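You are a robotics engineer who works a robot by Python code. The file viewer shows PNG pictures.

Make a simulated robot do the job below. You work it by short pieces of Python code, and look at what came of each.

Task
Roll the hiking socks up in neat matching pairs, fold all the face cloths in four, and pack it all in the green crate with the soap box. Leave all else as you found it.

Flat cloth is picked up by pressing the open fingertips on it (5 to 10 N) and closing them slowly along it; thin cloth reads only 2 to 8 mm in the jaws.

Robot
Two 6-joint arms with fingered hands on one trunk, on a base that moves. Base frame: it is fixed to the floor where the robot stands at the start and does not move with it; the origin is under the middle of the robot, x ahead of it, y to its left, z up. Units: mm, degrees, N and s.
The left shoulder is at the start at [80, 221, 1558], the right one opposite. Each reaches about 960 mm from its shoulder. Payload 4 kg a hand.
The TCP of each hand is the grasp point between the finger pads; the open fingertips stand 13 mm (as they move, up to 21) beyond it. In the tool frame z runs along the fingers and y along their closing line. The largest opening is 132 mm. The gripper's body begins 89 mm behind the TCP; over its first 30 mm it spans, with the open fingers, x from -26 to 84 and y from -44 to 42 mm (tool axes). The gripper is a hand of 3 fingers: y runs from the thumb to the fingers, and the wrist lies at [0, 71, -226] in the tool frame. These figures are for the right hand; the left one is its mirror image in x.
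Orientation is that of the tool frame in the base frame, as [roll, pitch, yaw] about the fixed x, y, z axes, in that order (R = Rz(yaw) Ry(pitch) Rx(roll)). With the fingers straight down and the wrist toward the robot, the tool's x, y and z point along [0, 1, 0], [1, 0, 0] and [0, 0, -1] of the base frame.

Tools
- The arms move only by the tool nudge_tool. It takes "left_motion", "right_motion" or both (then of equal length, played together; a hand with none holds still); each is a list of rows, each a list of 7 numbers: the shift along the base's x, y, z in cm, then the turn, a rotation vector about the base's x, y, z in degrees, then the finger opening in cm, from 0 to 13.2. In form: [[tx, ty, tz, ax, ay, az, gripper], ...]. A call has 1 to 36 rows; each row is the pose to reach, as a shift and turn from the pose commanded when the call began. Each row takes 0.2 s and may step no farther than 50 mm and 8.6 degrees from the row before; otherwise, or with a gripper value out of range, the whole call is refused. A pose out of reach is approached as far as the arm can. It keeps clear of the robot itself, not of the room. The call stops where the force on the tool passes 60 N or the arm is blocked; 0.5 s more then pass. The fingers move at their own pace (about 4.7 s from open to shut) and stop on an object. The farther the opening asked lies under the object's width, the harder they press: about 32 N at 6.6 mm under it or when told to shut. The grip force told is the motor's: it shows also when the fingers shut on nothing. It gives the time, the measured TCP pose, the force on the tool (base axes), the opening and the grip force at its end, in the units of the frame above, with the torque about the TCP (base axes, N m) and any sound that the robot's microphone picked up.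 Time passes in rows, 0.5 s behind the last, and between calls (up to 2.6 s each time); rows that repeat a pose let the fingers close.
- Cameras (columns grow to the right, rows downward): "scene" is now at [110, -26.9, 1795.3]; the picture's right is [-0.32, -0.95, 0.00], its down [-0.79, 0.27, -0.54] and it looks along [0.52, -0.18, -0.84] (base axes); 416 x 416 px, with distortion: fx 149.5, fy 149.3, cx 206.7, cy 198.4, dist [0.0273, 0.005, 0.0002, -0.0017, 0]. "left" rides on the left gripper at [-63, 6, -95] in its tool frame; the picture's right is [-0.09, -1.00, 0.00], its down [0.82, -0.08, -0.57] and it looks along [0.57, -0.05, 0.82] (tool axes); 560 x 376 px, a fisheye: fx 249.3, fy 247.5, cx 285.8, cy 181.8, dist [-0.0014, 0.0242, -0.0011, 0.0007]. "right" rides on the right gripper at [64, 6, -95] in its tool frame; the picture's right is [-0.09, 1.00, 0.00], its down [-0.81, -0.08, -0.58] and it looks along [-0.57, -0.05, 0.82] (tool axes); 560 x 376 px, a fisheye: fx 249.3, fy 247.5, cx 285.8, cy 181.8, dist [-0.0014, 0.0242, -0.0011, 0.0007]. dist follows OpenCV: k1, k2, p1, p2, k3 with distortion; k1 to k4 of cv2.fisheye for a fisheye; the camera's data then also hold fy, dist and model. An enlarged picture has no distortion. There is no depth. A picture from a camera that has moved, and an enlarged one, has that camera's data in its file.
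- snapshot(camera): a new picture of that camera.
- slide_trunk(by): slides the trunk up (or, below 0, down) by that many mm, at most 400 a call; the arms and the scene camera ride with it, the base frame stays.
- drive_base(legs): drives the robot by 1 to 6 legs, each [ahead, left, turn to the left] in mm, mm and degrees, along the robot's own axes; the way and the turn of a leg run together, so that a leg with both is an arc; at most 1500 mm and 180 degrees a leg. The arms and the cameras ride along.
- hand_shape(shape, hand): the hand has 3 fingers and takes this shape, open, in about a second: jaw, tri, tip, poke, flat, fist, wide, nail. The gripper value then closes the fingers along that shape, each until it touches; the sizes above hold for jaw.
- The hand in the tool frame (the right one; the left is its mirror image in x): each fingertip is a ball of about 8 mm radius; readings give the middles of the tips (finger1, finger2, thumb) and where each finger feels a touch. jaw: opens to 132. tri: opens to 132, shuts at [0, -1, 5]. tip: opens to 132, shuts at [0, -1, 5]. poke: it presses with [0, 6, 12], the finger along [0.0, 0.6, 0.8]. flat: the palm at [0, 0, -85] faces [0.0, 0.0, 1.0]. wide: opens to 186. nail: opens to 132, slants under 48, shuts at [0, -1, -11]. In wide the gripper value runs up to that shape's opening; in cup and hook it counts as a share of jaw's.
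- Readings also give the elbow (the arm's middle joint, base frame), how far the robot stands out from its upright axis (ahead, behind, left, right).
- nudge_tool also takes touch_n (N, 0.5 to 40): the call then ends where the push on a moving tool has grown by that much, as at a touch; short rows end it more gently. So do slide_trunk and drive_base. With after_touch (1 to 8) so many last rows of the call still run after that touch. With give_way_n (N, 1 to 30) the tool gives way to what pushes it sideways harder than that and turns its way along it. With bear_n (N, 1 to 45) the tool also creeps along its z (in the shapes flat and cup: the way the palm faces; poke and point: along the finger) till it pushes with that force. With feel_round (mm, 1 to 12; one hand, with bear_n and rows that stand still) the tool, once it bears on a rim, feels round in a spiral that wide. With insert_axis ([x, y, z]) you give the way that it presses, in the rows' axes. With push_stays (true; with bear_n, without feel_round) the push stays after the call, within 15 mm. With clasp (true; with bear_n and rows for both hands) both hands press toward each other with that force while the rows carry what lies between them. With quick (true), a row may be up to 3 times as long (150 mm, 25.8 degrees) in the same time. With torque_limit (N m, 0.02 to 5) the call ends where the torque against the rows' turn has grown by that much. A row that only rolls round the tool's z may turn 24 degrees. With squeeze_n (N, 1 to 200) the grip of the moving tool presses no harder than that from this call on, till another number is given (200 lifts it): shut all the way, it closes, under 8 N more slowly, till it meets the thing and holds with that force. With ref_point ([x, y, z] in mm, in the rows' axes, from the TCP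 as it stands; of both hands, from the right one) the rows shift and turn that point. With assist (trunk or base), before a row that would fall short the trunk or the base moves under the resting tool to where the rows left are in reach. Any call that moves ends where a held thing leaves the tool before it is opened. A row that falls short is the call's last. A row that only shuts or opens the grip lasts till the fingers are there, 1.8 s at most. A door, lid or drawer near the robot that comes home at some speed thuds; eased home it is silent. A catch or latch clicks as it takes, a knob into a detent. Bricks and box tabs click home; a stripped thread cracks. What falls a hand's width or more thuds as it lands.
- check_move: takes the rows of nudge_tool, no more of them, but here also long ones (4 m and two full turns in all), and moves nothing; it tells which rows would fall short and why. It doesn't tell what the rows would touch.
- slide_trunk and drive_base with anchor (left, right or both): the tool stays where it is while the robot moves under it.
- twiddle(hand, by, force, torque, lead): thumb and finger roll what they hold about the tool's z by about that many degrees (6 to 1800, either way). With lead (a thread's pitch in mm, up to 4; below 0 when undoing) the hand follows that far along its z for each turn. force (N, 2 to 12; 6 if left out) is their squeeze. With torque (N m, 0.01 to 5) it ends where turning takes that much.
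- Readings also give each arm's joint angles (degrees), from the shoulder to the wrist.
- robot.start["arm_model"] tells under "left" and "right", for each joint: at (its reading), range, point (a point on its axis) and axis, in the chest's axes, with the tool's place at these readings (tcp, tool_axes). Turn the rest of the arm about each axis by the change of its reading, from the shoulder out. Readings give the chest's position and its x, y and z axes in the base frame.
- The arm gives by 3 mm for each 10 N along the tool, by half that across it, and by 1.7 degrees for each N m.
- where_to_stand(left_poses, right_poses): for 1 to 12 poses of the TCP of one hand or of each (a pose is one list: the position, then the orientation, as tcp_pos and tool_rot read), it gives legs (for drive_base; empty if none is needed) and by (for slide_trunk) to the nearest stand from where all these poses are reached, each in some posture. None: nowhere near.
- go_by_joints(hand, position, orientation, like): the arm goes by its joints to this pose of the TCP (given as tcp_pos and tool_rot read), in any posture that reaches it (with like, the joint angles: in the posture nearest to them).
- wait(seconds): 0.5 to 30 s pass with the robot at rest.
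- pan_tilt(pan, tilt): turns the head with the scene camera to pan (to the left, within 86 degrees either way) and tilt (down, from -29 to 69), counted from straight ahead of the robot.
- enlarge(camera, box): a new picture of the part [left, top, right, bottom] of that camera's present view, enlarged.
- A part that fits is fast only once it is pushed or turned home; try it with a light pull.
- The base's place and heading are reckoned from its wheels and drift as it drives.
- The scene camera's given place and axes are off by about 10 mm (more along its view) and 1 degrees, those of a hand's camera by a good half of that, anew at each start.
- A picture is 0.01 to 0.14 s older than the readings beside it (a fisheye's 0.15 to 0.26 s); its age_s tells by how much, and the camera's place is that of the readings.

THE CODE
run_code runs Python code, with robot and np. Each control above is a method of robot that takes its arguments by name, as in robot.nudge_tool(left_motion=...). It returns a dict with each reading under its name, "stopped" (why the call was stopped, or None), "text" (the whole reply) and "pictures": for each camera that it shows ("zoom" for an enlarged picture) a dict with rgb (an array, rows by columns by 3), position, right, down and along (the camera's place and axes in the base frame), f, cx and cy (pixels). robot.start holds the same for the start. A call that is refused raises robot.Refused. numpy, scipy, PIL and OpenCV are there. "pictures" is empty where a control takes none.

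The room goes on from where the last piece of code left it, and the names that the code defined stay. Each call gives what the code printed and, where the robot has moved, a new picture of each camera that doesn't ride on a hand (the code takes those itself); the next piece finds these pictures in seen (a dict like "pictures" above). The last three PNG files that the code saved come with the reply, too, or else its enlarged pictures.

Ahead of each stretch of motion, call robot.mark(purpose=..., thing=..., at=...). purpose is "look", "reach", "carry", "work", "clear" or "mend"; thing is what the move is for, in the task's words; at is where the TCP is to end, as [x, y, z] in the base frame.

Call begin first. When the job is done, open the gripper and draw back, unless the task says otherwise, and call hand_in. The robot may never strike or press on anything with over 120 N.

Request:
begin()

```text
The code runs in /workdir/runs/start0.
time: 0.0
left_tcp_pos: [558.7, 99.7, 914.5]
left_tool_rot: [180.0, -0.1, 90.0]
left_ft_force: [0.0, 0.0, 0.0]
left_wrist_torque: [0.0, 0.0, 0.0]
left_opening: 132.0
left_grasp_force: 0.0
left_shape: jaw
left_fingertips: [[-12.7, 73.7, 4.9], [12.6, 74.0, 4.7], [0.4, -74.9, 3.4]]
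left_joint angles: [-12.4, 33.3, 0.0, 42.0, 8.7, -114.3, 13.2]
left_elbow: [312.0, 170.0, 1266.0]
right_tcp_pos: [533.7, -422.0, 913.7]
right_tool_rot: [-179.9, -0.1, 90.0]
right_ft_force: [0.0, 0.0, 0.0]
right_wrist_torque: [0.0, 0.0, 0.0]
right_opening: 132.0
right_grasp_force: 0.1
right_shape: jaw
right_fingertips: [[11.4, 75.0, 5.4], [-12.1, 74.2, 4.9], [1.1, -74.9, 4.5]]
right_joint angles: [21.0, 33.2, 0.0, 42.2, -14.4, -112.7, -22.1]
right_elbow: [301.0, -306.0, 1265.0]
trunk travel left (down, up): [-810.0, 30.0]
robot x, y, heading: [-0.1, -1.1, 0.1]
stands out: [690.0, 290.0, 300.0, 470.0]
chest position: [5.0, -1.4, 1557.8]
chest axes: [[1.0, 0.0, -0.0032], [0.0, 1.0, 0.0009], [0.0032, -0.0009, 1.0]]
head pan, tilt: [-18.8, 56.8]
at 0 s; pictures: scene
```

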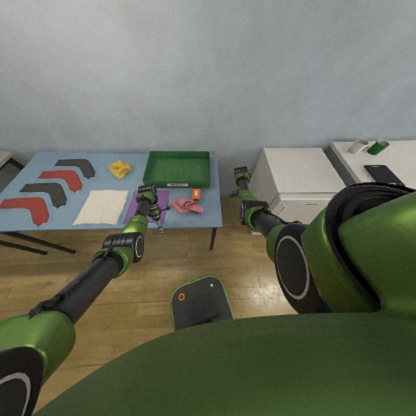

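```python
import os, json
from PIL import Image
print(robot.start.keys())
for k,v in robot.start.items():
    if k not in ('pictures','text'): print(k, v)
p=robot.start['pictures']['scene']
print({k:(v if k!='rgb' else v.shape) for k,v in p.items()})
def save(p,name,scale=1):
    im=Image.fromarray(np.asarray(p['rgb']).astype(np.uint8))
    if scale!=1: im=im.resize((int(im.width*scale),int(im.height*scale)),Image.LANCZOS)
    im.save(name)
z1=robot.enlarge(camera='scene',box=[0,130,120,250])['pictures']['zoom']
z2=robot.enlarge(camera='scene',box=[110,130,230,250])['pictures']['zoom']
print({k:(v if k!='rgb' else v.shape) for k,v in z1.items()})
```

```text
dict_keys(['stopped', 'text', 'time', 'left_tcp_pos', 'left_tool_rot', 'left_ft_force', 'left_wrist_torque', 'left_opening', 'left_grasp_force', 'left_shape', 'left_fingertips', 'left_joint angles', 'left_elbow', 'right_tcp_pos', 'right_tool_rot', 'right_ft_force', 'right_wrist_torque', 'right_opening', 'right_grasp_force', 'right_shape', 'right_fingertips', 'right_joint angles', 'right_elbow', 'trunk travel left (down, up)', 'robot x, y, heading', 'stands out', 'chest position', 'chest axes', 'head pan, tilt', 'pictures', 'arm_model'])
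stopped None
time 0.0
left_tcp_pos [558.7, 99.7, 914.5]
left_tool_rot [180.0, -0.1, 90.0]
left_ft_force [0.0, 0.0, 0.0]
left_wrist_torque [0.0, 0.0, 0.0]
left_opening 132.0
left_grasp_force 0.0
left_shape jaw
left_fingertips [[-12.7, 73.7, 4.9], [12.6, 74.0, 4.7], [0.4, -74.9, 3.4]]
left_joint angles [-12.4, 33.3, 0.0, 42.0, 8.7, -114.3, 13.2]
left_elbow [312.0, 170.0, 1266.0]
right_tcp_pos [533.7, -422.0, 913.7]
right_tool_rot [-179.9, -0.1, 90.0]
right_ft_force [0.0, 0.0, 0.0]
right_wrist_torque [0.0, 0.0, 0.0]
right_opening 132.0
right_grasp_force 0.1
right_shape jaw
right_fingertips [[11.4, 75.0, 5.4], [-12.1, 74.2, 4.9], [1.1, -74.9, 4.5]]
right_joint angles [21.0, 33.2, 0.0, 42.2, -14.4, -112.7, -22.1]
right_elbow [301.0, -306.0, 1265.0]
trunk travel left (down, up) [-810.0, 30.0]
robot x, y, heading [-0.1, -1.1, 0.1]
stands out [690.0, 290.0, 300.0, 470.0]
chest position [5.0, -1.4, 1557.8]
chest axes [[1.0, 0.0, -0.0032], [0.0, 1.0, 0.0009], [0.0032, -0.0009, 1.0]]
head pan, tilt [-18.8, 56.8]
arm_model {'left': {'at': [-12.43, 33.34, 0.0, 41.99, 8.72, -114.27, 13.22], 'range': [[-107.0, 107.0], [-66.0, 124.0], [0.0, 0.0], [2.0, 147.0], [-164.0, 164.0], [-115.0, 115.0], [-172.0, 172.0]], 'point': [[74.7, 222.3, 103.8], [75.0, 222.2, 0.2], [135.7, 208.8, -93.6], [308.1, 170.8, -291.5], [402.3, 150.0, -355.6], [622.2, 101.5, -413.8], [577.5, 101.5, -467.6]], 'axis': [[-0.0032, 0.0009, 1.0], [-0.2152, -0.9766, 0.0002], [0.0, 0.0, 0.0], [-0.2152, -0.9766, 0.0002], [-0.9455, 0.2084, 0.2501], [-0.1757, -0.9734, 0.1469], [0.6385, 0.0009, 0.7696]], 'slides': [False, False, False, False, False, False, False], 'tcp': [552.8, 101.3, -639.8], 'tool_axes': [[-0.0004, 1.0, -0.0009], [1.0, 0.0004, 0.0056], [0.0056, -0.0009, -1.0]]}, 'right': {'at': [21.04, 33.17, 0.0, 42.19, -14.44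, -112.67, -22.1], 'range': [[-107.0, 107.0], [-66.0, 124.0], [0.0, 0.0], [2.0, 147.0], [-164.0, 164.0], [-115.0, 115.0], [-172.0, 172.0]], 'point': [[74.7, -219.4, 104.2], [75.0, -219.5, 0.6], [132.7, -241.6, -93.4], [297.1, -304.8, -291.7], [387.2, -339.4, -355.8], [597.4, -420.2, -413.8], [552.7, -420.2, -467.7]], 'axis': [[0.0032, -0.0009, -1.0], [-0.3589, -0.9334, -0.0003], [0.0, 0.0, 0.0], [-0.3589, -0.9334, -0.0003], [0.9039, -0.3475, -0.2495], [-0.2896, -0.9263, 0.2411], [-0.6389, -0.0005, -0.7693]], 'slides': [False, False, False, False, False, False, False], 'tcp': [527.8, -420.4, -639.8], 'tool_axes': [[0.0001, 1.0, -0.0008], [1.0, -0.0001, 0.0051], [0.0051, -0.0008, -1.0]]}}
{'position': array([ 110. ,  -26.9, 1795.3]), 'right': array([-3.228e-01, -9.465e-01,  2.000e-04]), 'down': array([-0.794 ,  0.2707, -0.5443]), 'along': array([ 0.5151, -0.1758, -0.8389]), 'f': 149.5, 'cx': 206.7, 'cy': 198.4, 'fy': 149.3, 'dist': array([ 0.0273,  0.005 ,  0.0002, -0.0017,  0.    ]), 'model': 'radial', 'age_s': 0.109, 'rgb': (416, 416, 3)}
{'position': array([ 110. ,  -26.9, 1795.3]), 'right': array([-3.228e-01, -9.465e-01,  2.000e-04]), 'down': array([-0.794 ,  0.2707, -0.5443]), 'along': array([ 0.5151, -0.1758, -0.8389]), 'f': 526.2, 'cx': 698.5, 'cy': 236.8, 'age_s': 0.109, 'rgb': (416, 416, 3)}
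at 0 s; pictures: 002_zoom.png, 003_zoom.png
```

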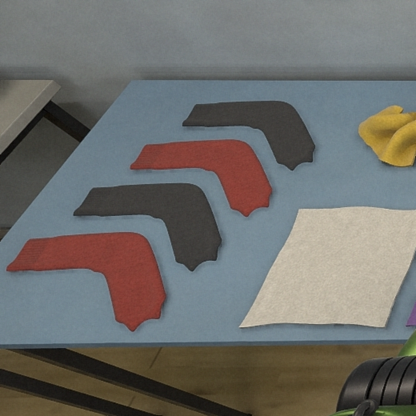

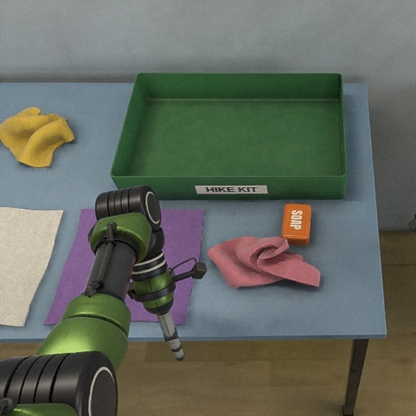

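```python
z3=robot.enlarge(camera='scene',box=[100,150,140,190])['pictures']['zoom']
z4=robot.enlarge(camera='scene',box=[165,180,215,230])['pictures']['zoom']
l=robot.snapshot(camera='left')['pictures']['left']
save(z3,'a.png',2); save(z4,'b.png',2); save(l,'c.png',2)
print({k:(v if k!='rgb' else v.shape) for k,v in l.items()})
```

```text
{'position': array([ 564.5,   35.8, 1010.4]), 'right': array([-0.9957, -0.0936,  0.001 ]), 'down': array([-0.076 ,  0.8141,  0.5758]), 'along': array([-0.0547,  0.5731, -0.8176]), 'f': 249.3, 'cx': 285.8, 'cy': 181.8, 'fy': 247.5, 'dist': array([-0.0014,  0.0242, -0.0011,  0.0007]), 'model': 'fisheye', 'age_s': 0.249, 'rgb': (376, 560, 3)}
at 0 s; pictures: a.png, b.png, c.png
```

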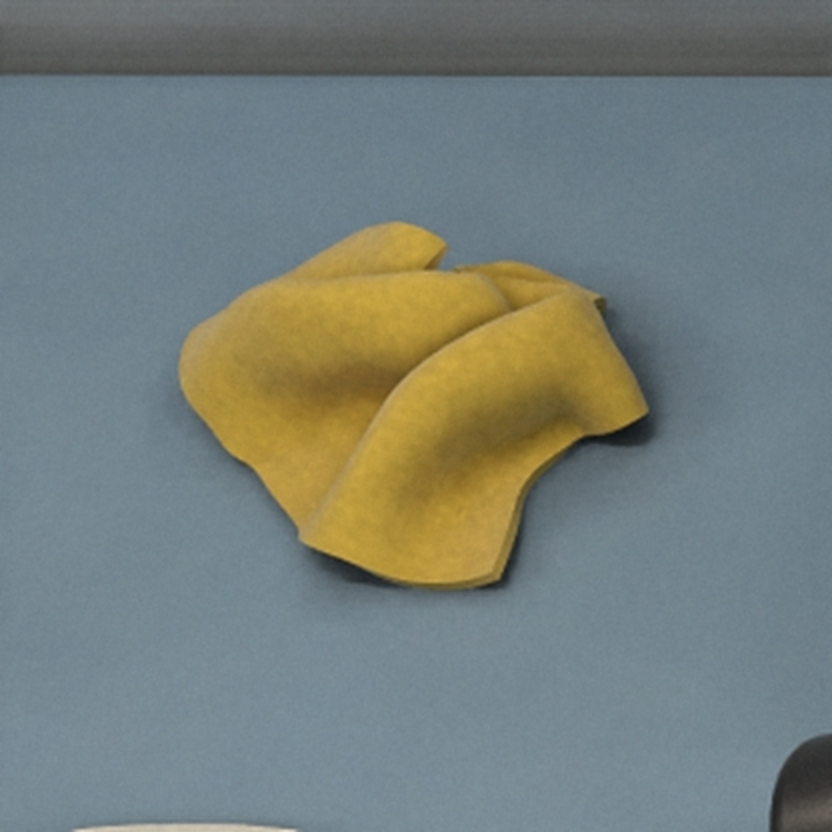

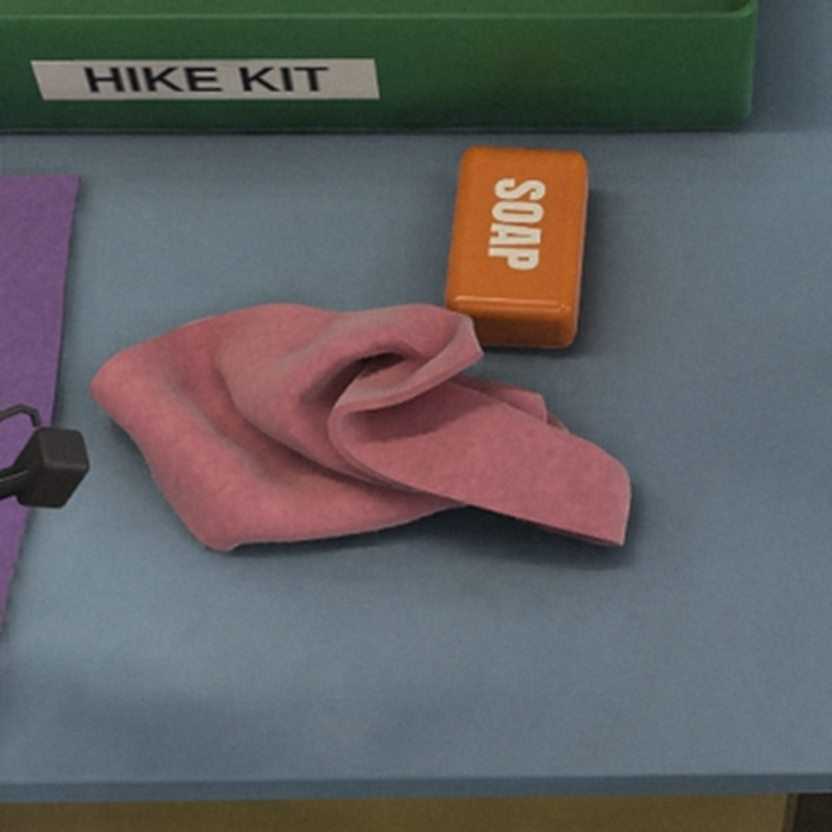

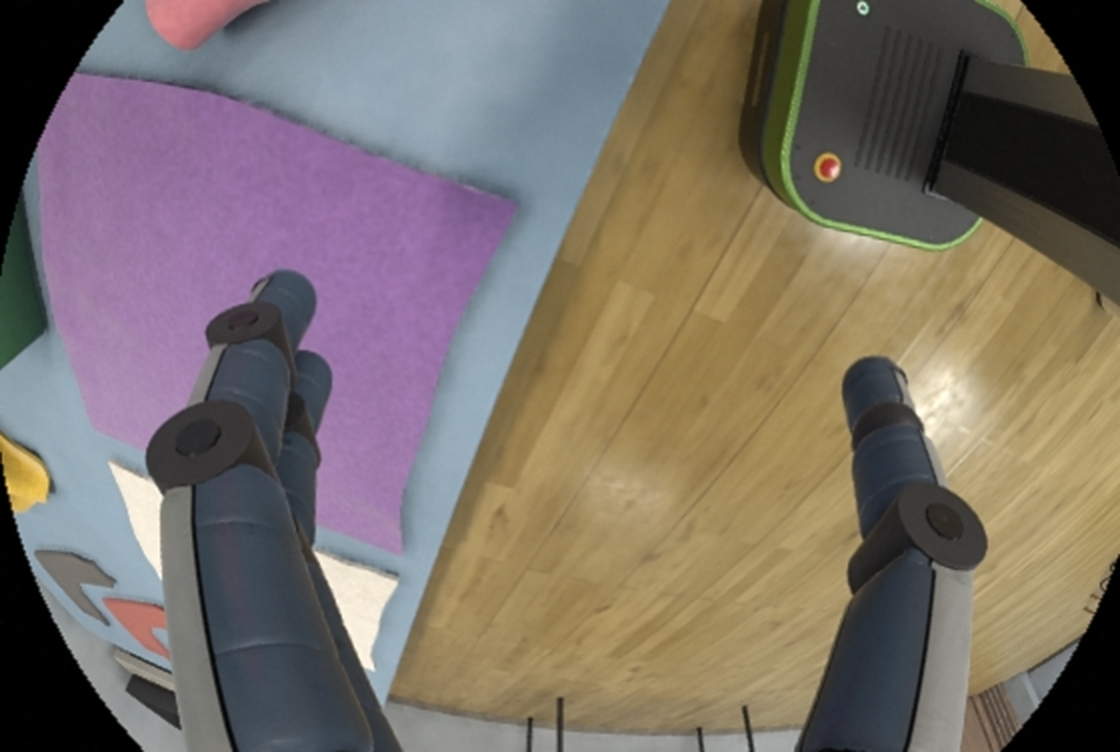

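```python
import cv2
from scipy.spatial.transform import Rotation as Rot
def camR(p): 
    return np.array([p['right'],p['down'],p['along']]).T
def ray(p,u,v):
    fx=p['f']; fy=p.get('fy',fx)
    K=np.array([[fx,0,p['cx']],[0,fy,p['cy']],[0,0,1.]])
    pt=np.array([[[u,v]]],float)
    m=p.get('model')
    if m=='fisheye':
        x=(u-p['cx'])/fx; y=(v-p['cy'])/fy
        td=np.hypot(x,y); k=p['dist']; t=td
        for i in range(20):
            f=t*(1+k[0]*t**2+k[1]*t**4+k[2]*t**6+k[3]*t**8)-td
            df=1+3*k[0]*t**2+5*k[1]*t**4+7*k[2]*t**6+9*k[3]*t**8
            t-=f/df
        d=np.array([np.sin(t)*x/max(td,1e-9),np.sin(t)*y/max(td,1e-9),np.cos(t)])
    elif m=='radial':
        q=cv2.undistortPointsIter(pt,K,np.array(p['dist'],float),None,None,(3,100,1e-9))[0,0]; d=np.array([q[0],q[1],1])
    else:
        d=np.array([(u-p['cx'])/fx,(v-p['cy'])/fy,1])
    d=camR(p)@d
    return np.array(p['position'],float), d/np.linalg.norm(d)
def onz(p,u,v,z):
    o,d=ray(p,u,v); return o+d*(z-o[2])/d[2]
def proj(p,X):
    X=np.atleast_2d(np.array(X,float)); c=(X-np.array(p['position']))@np.linalg.inv(camR(p)).T
    fx=p['f']; fy=p.get('fy',fx); m=p.get('model')
    if m=='fisheye':
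        r=np.hypot(c[:,0],c[:,1]); t=np.arctan2(r,c[:,2]); k=p['dist']
        td=t*(1+k[0]*t**2+k[1]*t**4+k[2]*t**6+k[3]*t**8)
        x=td*c[:,0]/np.maximum(r,1e-9); y=td*c[:,1]/np.maximum(r,1e-9)
    else:
        x=c[:,0]/c[:,2]; y=c[:,1]/c[:,2]
        if m=='radial':
            k1,k2,p1,p2,k3=p['dist']; r2=x*x+y*y; s=1+k1*r2+k2*r2**2+k3*r2**3
            x,y=x*s+2*p1*x*y+p2*(r2+2*x*x), y*s+p1*(r2+2*y*y)+2*p2*x*y
    return np.c_[fx*x+p['cx'],fy*y+p['cy']]
def tri(*obs):
    A=np.zeros((3,3)); b=np.zeros(3); rs=[]
    for p,u,v in obs:
        o,d=ray(p,u,v); M=np.eye(3)-np.outer(d,d); A+=M; b+=M@o; rs.append((o,M))
    X=np.linalg.solve(A,b)
    return X,[round(float(np.linalg.norm(M@(X-o))),1) for o,M in rs]
np.set_printoptions(precision=1,suppress=True,linewidth=160)
# purple corners
print(tri((l,516/2,206/2),(z2,190,323)))
print(tri((l,402/2,553/2),(z2,45,323)))
print(tri((l,92/2,428/2),(z2,73,210)))
print(tri((l,399/2,577/2),(z2,25,325)))
print(tri((l,108/2,461/2),(z2,64,211)))
print(tri((l,374/2,670/2),(z1,240,327)))
r=robot.snapshot(camera='right')['pictures']['right']; save(r,'c.png',2)
z5=robot.enlarge(camera='scene',box=[120,180,175,235])['pictures']['zoom']; save(z5,'a.png',2)
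```

```text
(array([581.6,  93.7, 857.2]), [10.4, 10.4])
(array([684.3, 383.9, 810.1]), [18.9, 18.9])
(array([1022.5,  333.2,  764. ]), [0.0, 0.0])
(array([692.8, 422.4, 811.3]), [18.2, 18.2])
(array([998.8, 350. , 786.3]), [7.9, 7.9])
(array([780.3, 698.5, 814.3]), [20.0, 20.0])
at 0 s; pictures: c.png, a.png
```

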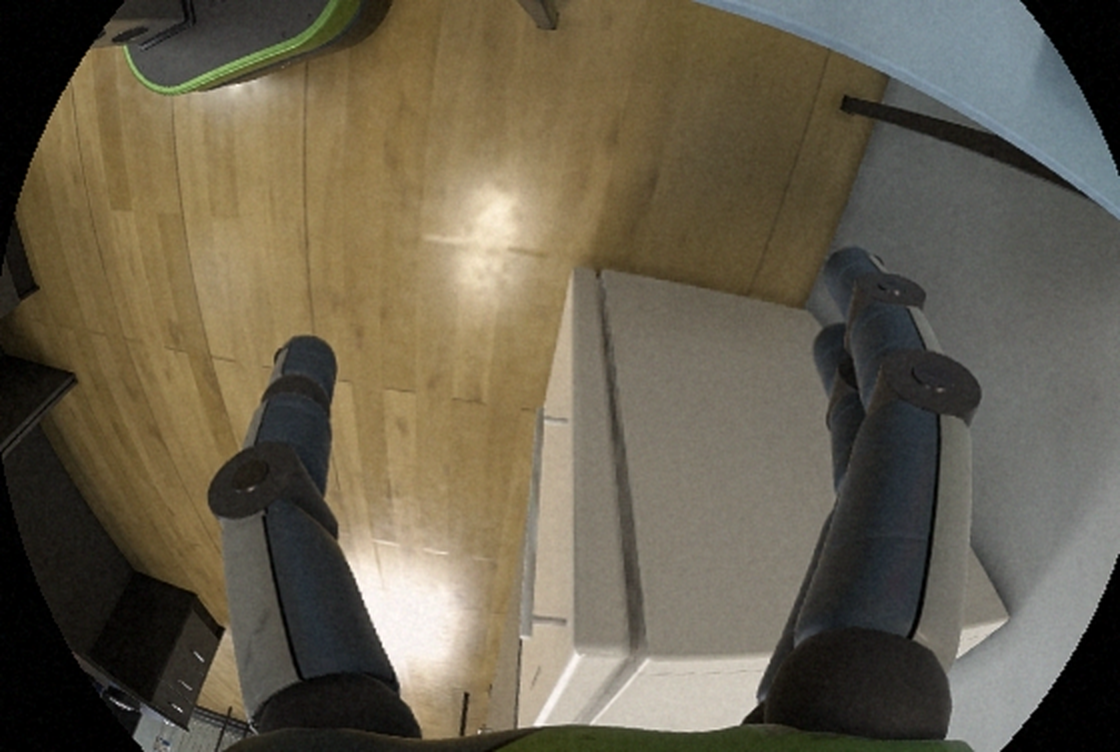

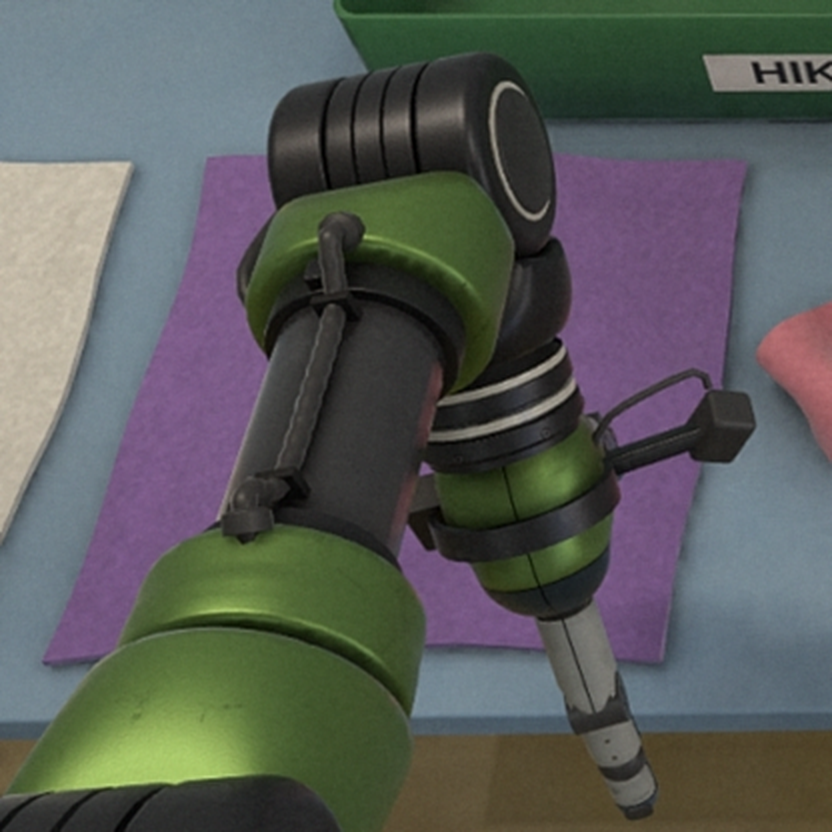

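```python
def Rm(rpy): return Rot.from_euler('xyz',rpy,degrees=True).as_matrix()
S=robot.start
def tips(S,h):
    return np.array(S[h+'_tcp_pos'])+np.array(S[h+'_fingertips'])@Rm(S[h+'_tool_rot']).T
print(tips(S,'left'),tips(S,'right'))
print(proj(z5,tips(S,'left'))*2)
print(proj(l,tips(S,'left'))*2)
print(proj(r,tips(S,'right'))*2)
print(proj(p,tips(S,'right')))
z6=robot.enlarge(camera='scene',box=[220,155,290,225])['pictures']['zoom']; save(z6,'a.png',2)
print(proj(z6,tips(S,'right'))*2)
print({k:(v if k!='rgb' else v.shape) for k,v in z2.items()})
```

```text
[[632.4  87.  909.6]
 [632.7 112.3 909.8]
 [483.8 100.1 911.1]] [[ 608.7 -410.6  908.2]
 [ 607.9 -434.1  908.6]
 [ 458.8 -420.9  909.3]]
[[672.2 502.4]
 [614.2 518.3]
 [705.1 822. ]]
[[279.  277.4]
 [296.5 360.7]
 [843.7 368.4]]
[[865.5 280.3]
 [846.2 358.3]
 [296.3 361.2]]
[[235.  196. ]
 [238.  195.2]
 [245.9 213.3]]
[[180.9 487.1]
 [217.1 477.3]
 [310.9 692.1]]
{'position': array([ 110. ,  -26.9, 1795.3]), 'right': array([-0.3, -0.9,  0. ]), 'down': array([-0.8,  0.3, -0.5]), 'along': array([ 0.5, -0.2, -0.8]), 'f': 520.2, 'cx': 332.9, 'cy': 236.9, 'age_s': 0.109, 'rgb': (416, 416, 3)}
at 0 s; pictures: a.png
```

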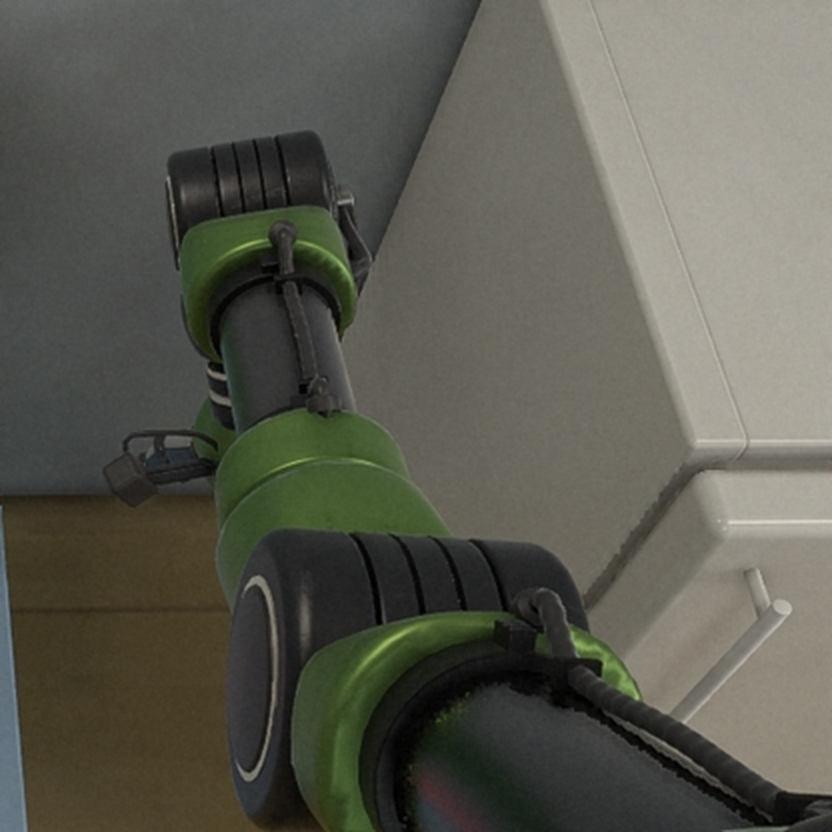

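```python
import time
from PIL import ImageDraw
def crop(p,box,scale,name=None,step=10,marks=None):
    im=Image.fromarray(np.asarray(p['rgb']).astype(np.uint8))
    x0,y0,x1,y1=box
    im=im.crop(box).resize((int((x1-x0)*scale),int((y1-y0)*scale)),Image.BICUBIC)
    d=ImageDraw.Draw(im)
    if step:
        for x in range((x0//step+1)*step,x1,step):
            X=(x+0.5-x0)*scale; d.line([X,0,X,6],fill='yellow'); d.text((X-8,7),str(x),fill='yellow')
        for y in range((y0//step+1)*step,y1,step):
            Y=(y+0.5-y0)*scale; d.line([0,Y,6,Y],fill='yellow'); d.text((8,Y-5),str(y),fill='yellow')
    if marks is not None:
        for u,v in marks:
            X=(u+0.5-x0)*scale;Y=(v+0.5-y0)*scale; d.ellipse([X-3,Y-3,X+3,Y+3],outline='red')
    if name: im.save(name)
    return im
crop(l,(0,0,280,376),3,'a.png',20,proj(l,tips(S,'left')))
z7=robot.enlarge(camera='scene',box=[65,175,135,245])['pictures']['zoom']; save(z7,'b.png',2)
crop(l,(380,140,500,260),6,'c.png',10,proj(l,tips(S,'left')))
```

```text
at 0 s; pictures: a.png, b.png, c.png
```

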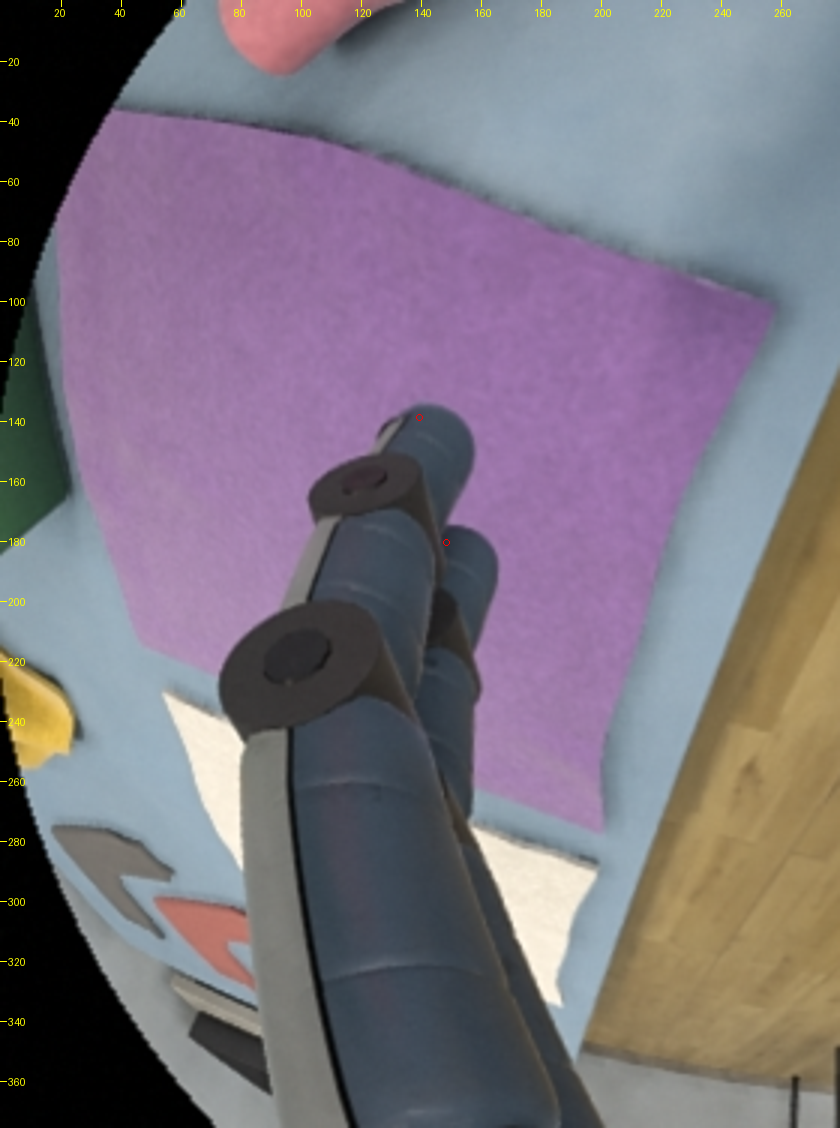

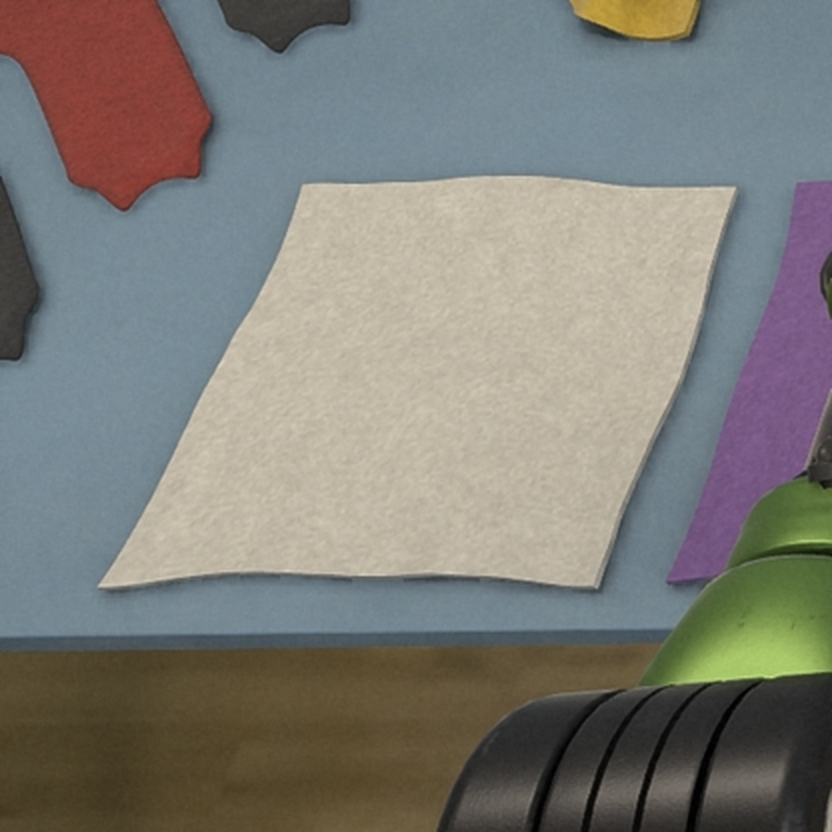

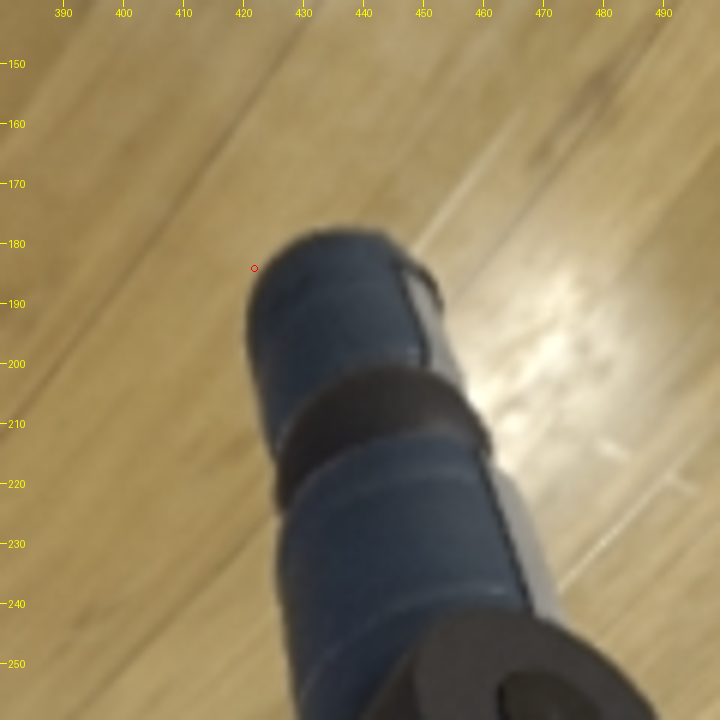

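```python
from scipy.optimize import least_squares
CAL={'scene':np.zeros(6),'left':np.zeros(6),'right':np.zeros(6)}
def corr(p,cam,c=None):
    c=CAL[cam] if c is None else c
    q=dict(p); R=camR(p); U,_,Vt=np.linalg.svd(R); R=U@Vt
    q['position']=np.array(p['position'])+R@c[:3]
    R2=R@Rot.from_rotvec(np.radians(c[3:])).as_matrix()
    q['right'],q['down'],q['along']=R2.T
    return q
h=lambda X,Y,s=2:(X/s-0.5,Y/s-0.5)
OBS=[] # (pic,cam,uv,pointname or xyz, sigma_px)
T=tips(S,'left')
OBS+=[(l,'left',(258,101),'pNR',1),(l,'left',(200,277),'pNL',1),(l,'left',(47,214.5),'pFL',1),(l,'left',(54,230),'wFR',1),(l,'left',(199,287.5),'wNR',1),(l,'left',(186.5,334.5),'wNL',1)]
OBS+=[(l,'left',(143,149),T[0],2),(l,'left',(151.5,188.5),T[1],2),(l,'left',(436,193),T[2],2)]
OBS+=[(z5,'scene',h(663,660),'pNR',1.5),(z5,'scene',h(43,662),'pNL',1.5),(z5,'scene',h(208,157),'pFL',1.5),(z5,'scene',h(636,800),T[2],3)]
OBS+=[(z7,'scene',h(737,186),'wFR',1.5),(z7,'scene',h(596,586),'wNR',1.5),(z7,'scene',h(98,586),'wNL',1.5)]
def BA(OBS,ztab=None,free=(),verbose=True):
    names=sorted({o[3] for o in OBS if isinstance(o[3],str)})
    cams=['scene','left','right']
    x0=[CAL[c] for c in cams]; z0=830 if ztab is None else ztab
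    P=[]
    for n in names:
        o=[o for o in OBS if isinstance(o[3],str) and o[3]==n][0]
        P.append(onz(corr(o[0],o[1]),*o[2],z0))
    x0=np.r_[np.concatenate(x0),z0,np.concatenate(P)]
    def f(x,det=False):
        C={c:x[6*i:6*i+6] for i,c in enumerate(cams)}; z=x[18]; P=dict(zip(names,x[19:].reshape(-1,3)))
        res=[]; D=[]
        for pic,cam,uv,n,s in OBS:
            X=P[n] if isinstance(n,str) else n
            e=proj(corr(pic,cam,C[cam]),X)[0]-uv; res+=list(e/s); D.append((cam,n if isinstance(n,str) else 'known',e))
        for c in cams:
            sp,sr=(8,0.8) if c=='scene' else (4,0.5)
            res+=list(C[c][:3]/sp)+list(C[c][3:]/sr)
        for n in names:
            if n not in free and not n.startswith('_'): res.append((P[n][2]-z)/1.0)
        if ztab is not None: res.append((z-ztab)/0.5)
        if det: return C,z,P,D
        return np.array(res)
    s=least_squares(f,x0)
    C,z,P,D=f(s.x,True)
    if verbose:
        sd=np.sqrt(np.diag(np.linalg.inv(s.jac.T@s.jac)))
        print('cost',s.cost,'z',z,'sd',sd[18]); print(C); print(P); print([(a,b,np.round(e,1).tolist()) for a,b,e in D])
    return C,z,P
C,z,P=BA(OBS)
```

```text
cost 8.018643098947447 z 805.9584847026434 sd 3.6756813147643737
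{'scene': array([ 6.2, -0.2,  6.3, -0.5,  0.9, -1.3]), 'left': array([-4.1, -5. ,  4.5, -0.1, -0.5,  0.2]), 'right': array([ 0., -0., -0.,  0.,  0., -0.])}
{'pFL': array([941.3, 273.5, 806. ]), 'pNL': array([672.6, 363.6, 805.9]), 'pNR': array([587.5,  94.8, 806.1]), 'wFR': array([949.9, 311.6, 806. ]), 'wNL': array([767.2, 670. , 806. ]), 'wNR': array([681.9, 401.7, 805.7])}
[('left', 'pNR', [-0.2, -0.1]), ('left', 'pNL', [0.1, -0.0]), ('left', 'pFL', [-0.1, -0.3]), ('left', 'wFR', [-0.2, -0.2]), ('left', 'wNR', [-0.3, 0.8]), ('left', 'wNL', [0.1, -0.2]), ('left', 'known', [0.1, -1.6]), ('left', 'known', [1.3, 1.5]), ('left', 'known', [-1.4, -0.3]), ('scene', 'pNR', [0.0, 0.7]), ('scene', 'pNL', [-0.0, -0.2]), ('scene', 'pFL', [-0.3, 0.1]), ('scene', 'known', [0.8, -3.5]), ('scene', 'wFR', [-0.3, 0.3]), ('scene', 'wNR', [0.6, 0.2]), ('scene', 'wNL', [-0.1, -0.1])]
at 0 s; pictures: none, as the robot has not moved
```

```python
for k in C: CAL[k]=C[k]
ZT=803.
# table frame: u along depth (away from robot), v to the left
a=onz(corr(z1,'scene'),0,343,ZT); b=onz(corr(z2,'scene'),386,333,ZT)
print(a,b, np.degrees(np.arctan2(*(a-b)[[0,1]])))
print('far right',onz(corr(z2,'scene'),367,83,ZT),'far left',onz(corr(z1,'scene'),130,80,ZT))
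YAW=-np.degrees(np.arctan2(*(a-b)[[0,1]]))
RT=Rot.from_euler('z',YAW,degrees=True).as_matrix()
def toT(X): return np.array(X,float)@RT
def toB(X): return np.array(X,float)@RT.T
print(toT(a),toT(b),toT(onz(corr(z2,'scene'),367,83,ZT)),toT(onz(corr(z1,'scene'),130,80,ZT)))
def ortho(pics,ur,vr,z,res=1.0,name=None,grid=50,marks=None,lines=False):
    # image up = +u, left = +v
    us=np.arange(ur[1],ur[0],-res); vs=np.arange(vr[1],vr[0],-res)
    V,U=np.meshgrid(vs,us); X=toB(np.c_[U.ravel(),V.ravel(),np.full(U.size,z)])
    acc=np.zeros(U.shape+(3,)); W=np.zeros(U.shape)
    for q in pics:
        uv=proj(q,X).reshape(U.shape+(2,)).astype(np.float32)
        H_,W_=q['rgb'].shape[:2]
        w=np.minimum(np.minimum(uv[...,0],W_-1-uv[...,0]),np.minimum(uv[...,1],H_-1-uv[...,1])).clip(0,20)
        w*=(((X-q['position'])@q['along'])>0).reshape(U.shape)
        im=cv2.remap(np.asarray(q['rgb']).astype(np.uint8),uv[...,0],uv[...,1],cv2.INTER_CUBIC)
        acc+=im*w[...,None]; W+=w
    out=(acc/np.maximum(W,1e-6)[...,None]).clip(0,255).astype(np.uint8)
    im=Image.fromarray(out); d=ImageDraw.Draw(im)
    if grid:
        gu=np.arange(np.ceil(ur[0]/grid)*grid,ur[1],grid); gv=np.arange(np.ceil(vr[0]/grid)*grid,vr[1],grid)
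        for u in gu: d.text((2,(ur[1]-u)/res-5),str(int(u)),fill='yellow')
        for v in gv: d.text(((vr[1]-v)/res-10,2),str(int(v)),fill='yellow')
        for u in gu:
            for v in gv:
                x,y=(vr[1]-v)/res,(ur[1]-u)/res; d.line([x-2,y,x+2,y],fill='white'); d.line([x,y-2,x,y+2],fill='white')
    if marks is not None:
        for m in marks:
            x,y=(vr[1]-m[1])/res,(ur[1]-m[0])/res; d.ellipse([x-3,y-3,x+3,y+3],outline='cyan')
    if name: im.save(name)
    return out
def tiles(ur,vr,z=None,size=70):
    # enlargements of the scene camera that cover a table region
    z=ZT if z is None else z
    sc=robot.snapshot(camera='scene')['pictures']['scene']; q=corr(sc,'scene')
    pts=toB([[u,v,z] for u in np.linspace(*ur,5) for v in np.linspace(*vr,5)])
    uv=proj(q,pts); lo=np.clip(uv.min(0)-3,0,416); hi=np.clip(uv.max(0)+3,0,416)
    out=[]
    nx=max(1,int(np.ceil((hi[0]-lo[0]-8)/(size-8)))); ny=max(1,int(np.ceil((hi[1]-lo[1]-8)/(size-8))))
    xs=np.linspace(lo[0],hi[0]-size,nx) if nx>1 else [(lo[0]+hi[0]-size)/2]
    ys=np.linspace(lo[1],hi[1]-size,ny) if ny>1 else [(lo[1]+hi[1]-size)/2]
    for x in xs:
        for y in ys:
            x=int(np.clip(x,0,416-size)); y=int(np.clip(y,0,416-size))
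            out.append(corr(robot.enlarge(camera='scene',box=[x,y,x+size,y+size])['pictures']['zoom'],'scene'))
    return out
tl=tiles((450,1200),(-100,1450))
o=ortho(tl,(450,1200),(-100,1450),ZT,1.0,'a.png')
```

```text
[ 866.8 1090.5  803. ] [ 449.7 -284.6  803. ] 16.87271748967443
far right [1152.9 -502.6  803. ] far left [1610.  1025.1  803. ]
[ 513.  1295.2  803. ] [ 513.  -141.9  803. ] [1249.2 -146.3  803. ] [1243.2 1448.3  803. ]
at 0 s; pictures: a.png
```

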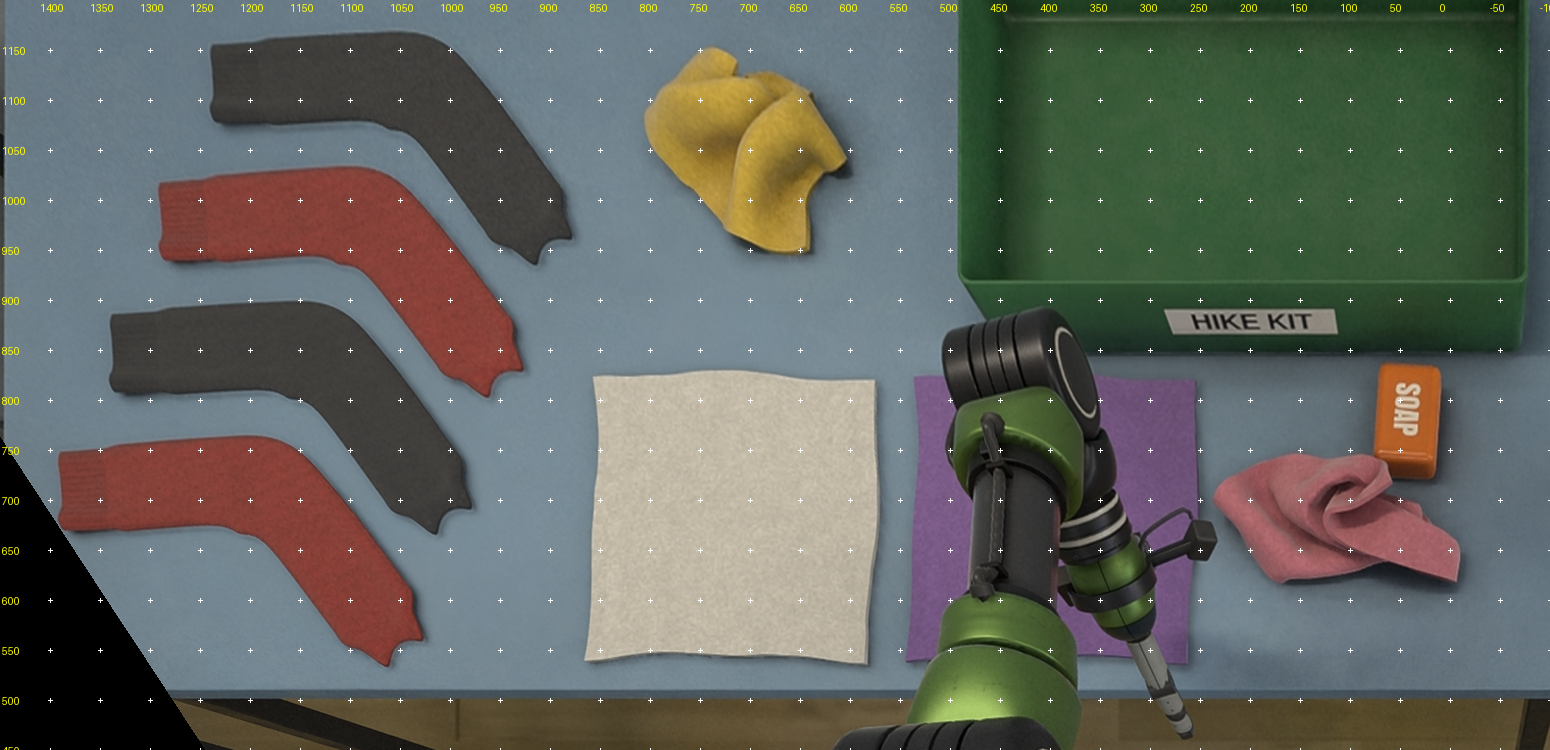

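```python
AM=robot.start['arm_model']
JI=[0,1,3,4,5,6]
class Arm:
    def __init__(s,m):
        s.at=np.array(m['at'])[JI]; s.lo=np.array(m['range'])[JI,0]; s.hi=np.array(m['range'])[JI,1]
        s.pt=np.array(m['point'])[JI]; s.ax=np.array(m['axis'])[JI]; s.ax/=np.linalg.norm(s.ax,axis=1)[:,None]
        s.tcp=np.array(m['tcp']); R=np.array(m['tool_axes']).T; U,_,Vt=np.linalg.svd(R); s.R=U@Vt
        s.K=[np.array([[0,-a[2],a[1]],[a[2],0,-a[0]],[-a[1],a[0],0]]) for a in s.ax]
    def fk(s,q):
        R=np.eye(3); t=np.zeros(3); P=[];A=[]
        for i in range(6):
            P.append(R@s.pt[i]+t); A.append(R@s.ax[i])
            th=np.radians(q[i]-s.at[i]); K=s.K[i]; Ri=np.eye(3)+np.sin(th)*K+(1-np.cos(th))*K@K
            t=t+R@(s.pt[i]-Ri@s.pt[i]); R=R@Ri
        return R@s.tcp+t,R@s.R,np.array(P),np.array(A)
    def ik(s,p,R,q0,it=60,lim=True):
        q=np.array(q0,float)
        for k in range(it):
            x,Rc,P,A=s.fk(q)
            e=np.r_[p-x,200*Rot.from_matrix(R@Rc.T).as_rotvec()]
            if np.linalg.norm(e)<0.3: break
            J=np.r_[np.cross(A,x-P).T,200*A.T]
            dq=np.degrees(J.T@np.linalg.solve(J@J.T+30*np.eye(6),e))
            m=np.abs(dq).max()
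            if m>20: dq*=20/m
            q=q+dq
            if lim: q=np.clip(q,s.lo,s.hi)
        return q,np.linalg.norm(e)
    def margin(s,q): return np.minimum(q-s.lo,s.hi-q).min()
ARM={k:Arm(AM[k]) for k in ('left','right')}
def rx(a): return Rot.from_euler('x',a,degrees=True).as_matrix()
def ry(a): return Rot.from_euler('y',a,degrees=True).as_matrix()
def rz(a): return Rot.from_euler('z',a,degrees=True).as_matrix()
D0=np.array([[0,1,0],[1,0,0],[0,0,-1.]]).T
def ori(yaw=0,pitch=0,lean=0):
    # yaw: direction of thumb->fingers; pitch>0: fingertips swing toward the fingers' side; lean>0: tips swing to the left of that direction
    return rz(yaw)@ry(-pitch)@rx(lean)@D0
print(ori(0,30)[:,2],ori(0,0,30)[:,2])
A=ARM['left']
for dz in (-750,-650):
  for xx in (450,600):
    print('dz',dz,'x',xx)
    for yaw in range(-180,181,30):
        q=A.at.copy(); p_=np.array([xx,150,dz])
        for yy in np.linspace(0,yaw,8): q,e=A.ik(p_,ori(yy,0),q,lim=False)
        ok=[]
        for sg in (-1,1):
            qq=q.copy()
            for pt in range(0,91,10):
                qq,e=A.ik(p_,ori(yaw,sg*pt),qq,lim=False)
                if e<1 and A.margin(qq)>0: ok.append(sg*pt)
        print(yaw,np.round(q),(min(ok),max(ok),len(set(ok))) if ok else None)
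```

```text
[ 0.5  0.  -0.9] [ 0.   0.5 -0.9]
dz -750 x 450
-180 [ -13.   -6.   76.  -16.  -33. -156.] (-60, 40, 11)
-150 [ -19.   -3.   73.  -40.  -49. -110.] (-50, 40, 10)
-120 [-21.   3.  67. -43. -70. -83.] (-30, 50, 9)
-90 [-21.   9.  59. -37. -86. -61.] (-20, 60, 9)
-60 [-18.  15.  51. -26. -97. -38.] (-10, 80, 10)
-30 [ -14.   19.   45.  -11. -103.  -15.] (0, 90, 10)
0 [  -9.   19.   45.    6. -104.    8.] (0, 90, 10)
30 [  -5.   16.   49.   22. -100.   32.] (-10, 80, 10)
60 [ -1.  11.  57.  34. -90.  55.] (-20, 70, 10)
90 [ -0.   4.  65.  42. -75.  77.] (-30, 50, 9)
120 [ -2.  -1.  72.  42. -55. 102.] (-50, 40, 10)
150 [ -7.  -5.  76.  26. -36. 141.] (-60, 40, 11)
180 [-13.  -6.  76. -16. -33. 204.] None
dz -750 x 600
-180 [  -9.   21.   41.  -14.  -24. -160.] (-40, 10, 6)
-150 [ -13.   26.   34.  -46.  -38. -105.] (-30, 0, 4)
-120 [-15.  39.  11. -52. -51. -71.] None
-90 [-15.  45.   2. -41. -65. -51.] None
-60 [-13.  46.   2. -26. -79. -34.] (30, 50, 2)
-30 [-10.  47.   2. -11. -87. -15.] None
0 [ -7.  48.   2.   4. -89.   5.] (80, 80, 1)
30 [ -4.  47.   2.  19. -84.  25.] None
60 [ -1.  46.   2.  34. -73.  43.] None
90 [ -0.  44.   2.  48. -57.  59.] None
120 [ -1.  42.   1.  62. -38.  72.] None
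150 [ -4.  48. -15. 101. -16.  58.] (10, 10, 1)
180 [ -9.  49. -17. 218.  -9. -31.] None
dz -650 x 450
-180 [ -13.  -10.   98.  -11.  -50. -162.] (-80, 40, 13)
-150 [ -19.   -7.   95.  -33.  -64. -123.] (-70, 60, 14)
-120 [-21.  -2.  90. -40. -83. -95.] (-60, 70, 14)
-90 [ -21.    3.   84.  -38. -101.  -72.] (-30, 90, 13)
-60 [ -18.    8.   78.  -28. -115.  -48.] (10, 90, 9)
-30 [ -14.   11.   74.  -12. -124.  -20.] (20, 90, 8)
0 [  -9.   12.   74.    7. -125.   11.] (20, 90, 8)
30 [  -5.    9.   77.   25. -118.   40.] (10, 90, 9)
60 [  -1.    5.   82.   36. -106.   66.] (-20, 90, 12)
90 [ -0.  -1.  89.  40. -88.  89.] (-50, 80, 14)
120 [ -2.  -6.  94.  36. -69. 114.] (-70, 60, 14)
150 [ -7. -10.  98.  19. -52. 150.] (-80, 60, 15)
180 [-13. -10.  98. -11. -50. 198.] None
dz -650 x 600
-180 [  -9.   13.   72.   -8.  -46. -167.] (-60, 20, 9)
-150 [ -13.   69.  -44. -102.  -27.  -41.] None
-120 [-15.  66. -35. -67. -43. -49.] None
-90 [-15.  30.  46. -38. -89. -69.] (-10, 60, 8)
-60 [-13.  54.  -2. -28. -83. -36.] (90, 90, 1)
-30 [-10.  53.   2. -12. -94. -16.] None
0 [ -7.  54.   2.   4. -95.   6.] None
30 [ -4.  47.  15.  21. -96.  29.] (10, 90, 9)
60 [ -1.  59. -14.  36. -72.  41.] None
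90 [ -0.  65. -29.  55. -52.  48.] (50, 50, 1)
120 [ -1.  18.  64.  37. -65. 110.] (-50, 30, 9)
150 [ -5.  69. -46. 130. -21.  28.] None
180 [ -9.  70. -47. 199. -18. -11.] None
at 0 s; pictures: none, as the robot has not moved
```

```python
za=robot.enlarge(camera='scene',box=[0,190,140,330])['pictures']['zoom']; save(za,'a.png',2)
zb=robot.enlarge(camera='scene',box=[140,210,280,350])['pictures']['zoom']; save(zb,'b.png',2)
q=corr(p,'scene')
for uv in [(74,252),(47,254),(211,249),(212,277),(180,285),(172,297),(222,282)]:
    print(uv,toT(onz(q,*uv,0)),onz(q,*uv,250))
zc=robot.enlarge(camera='scene',box=[0,190,60,250])['pictures']['zoom']; save(zc,'c.png',2)
```

```text
(74, 252) [ 561.5 1407.4    0. ] [ 829.3 1013.8  250. ]
(47, 254) [ 551.7 1669.9    0. ] [ 886.8 1232.3  250. ]
(211, 249) [ 553.7 -106.7    0. ] [ 444.8 -230.8  250. ]
(212, 277) [ 266.8 -106.4    0. ] [ 208.6 -159.   250. ]
(180, 285) [203.  224.6   0. ] [238.8 129.5 250. ]
(172, 297) [104.7 294.7   0. ] [175.3 211.8 250. ]
(222, 282) [ 219.  -208.9    0. ] [ 143.7 -231.4  250. ]
at 0 s; pictures: a.png, b.png, c.png
```

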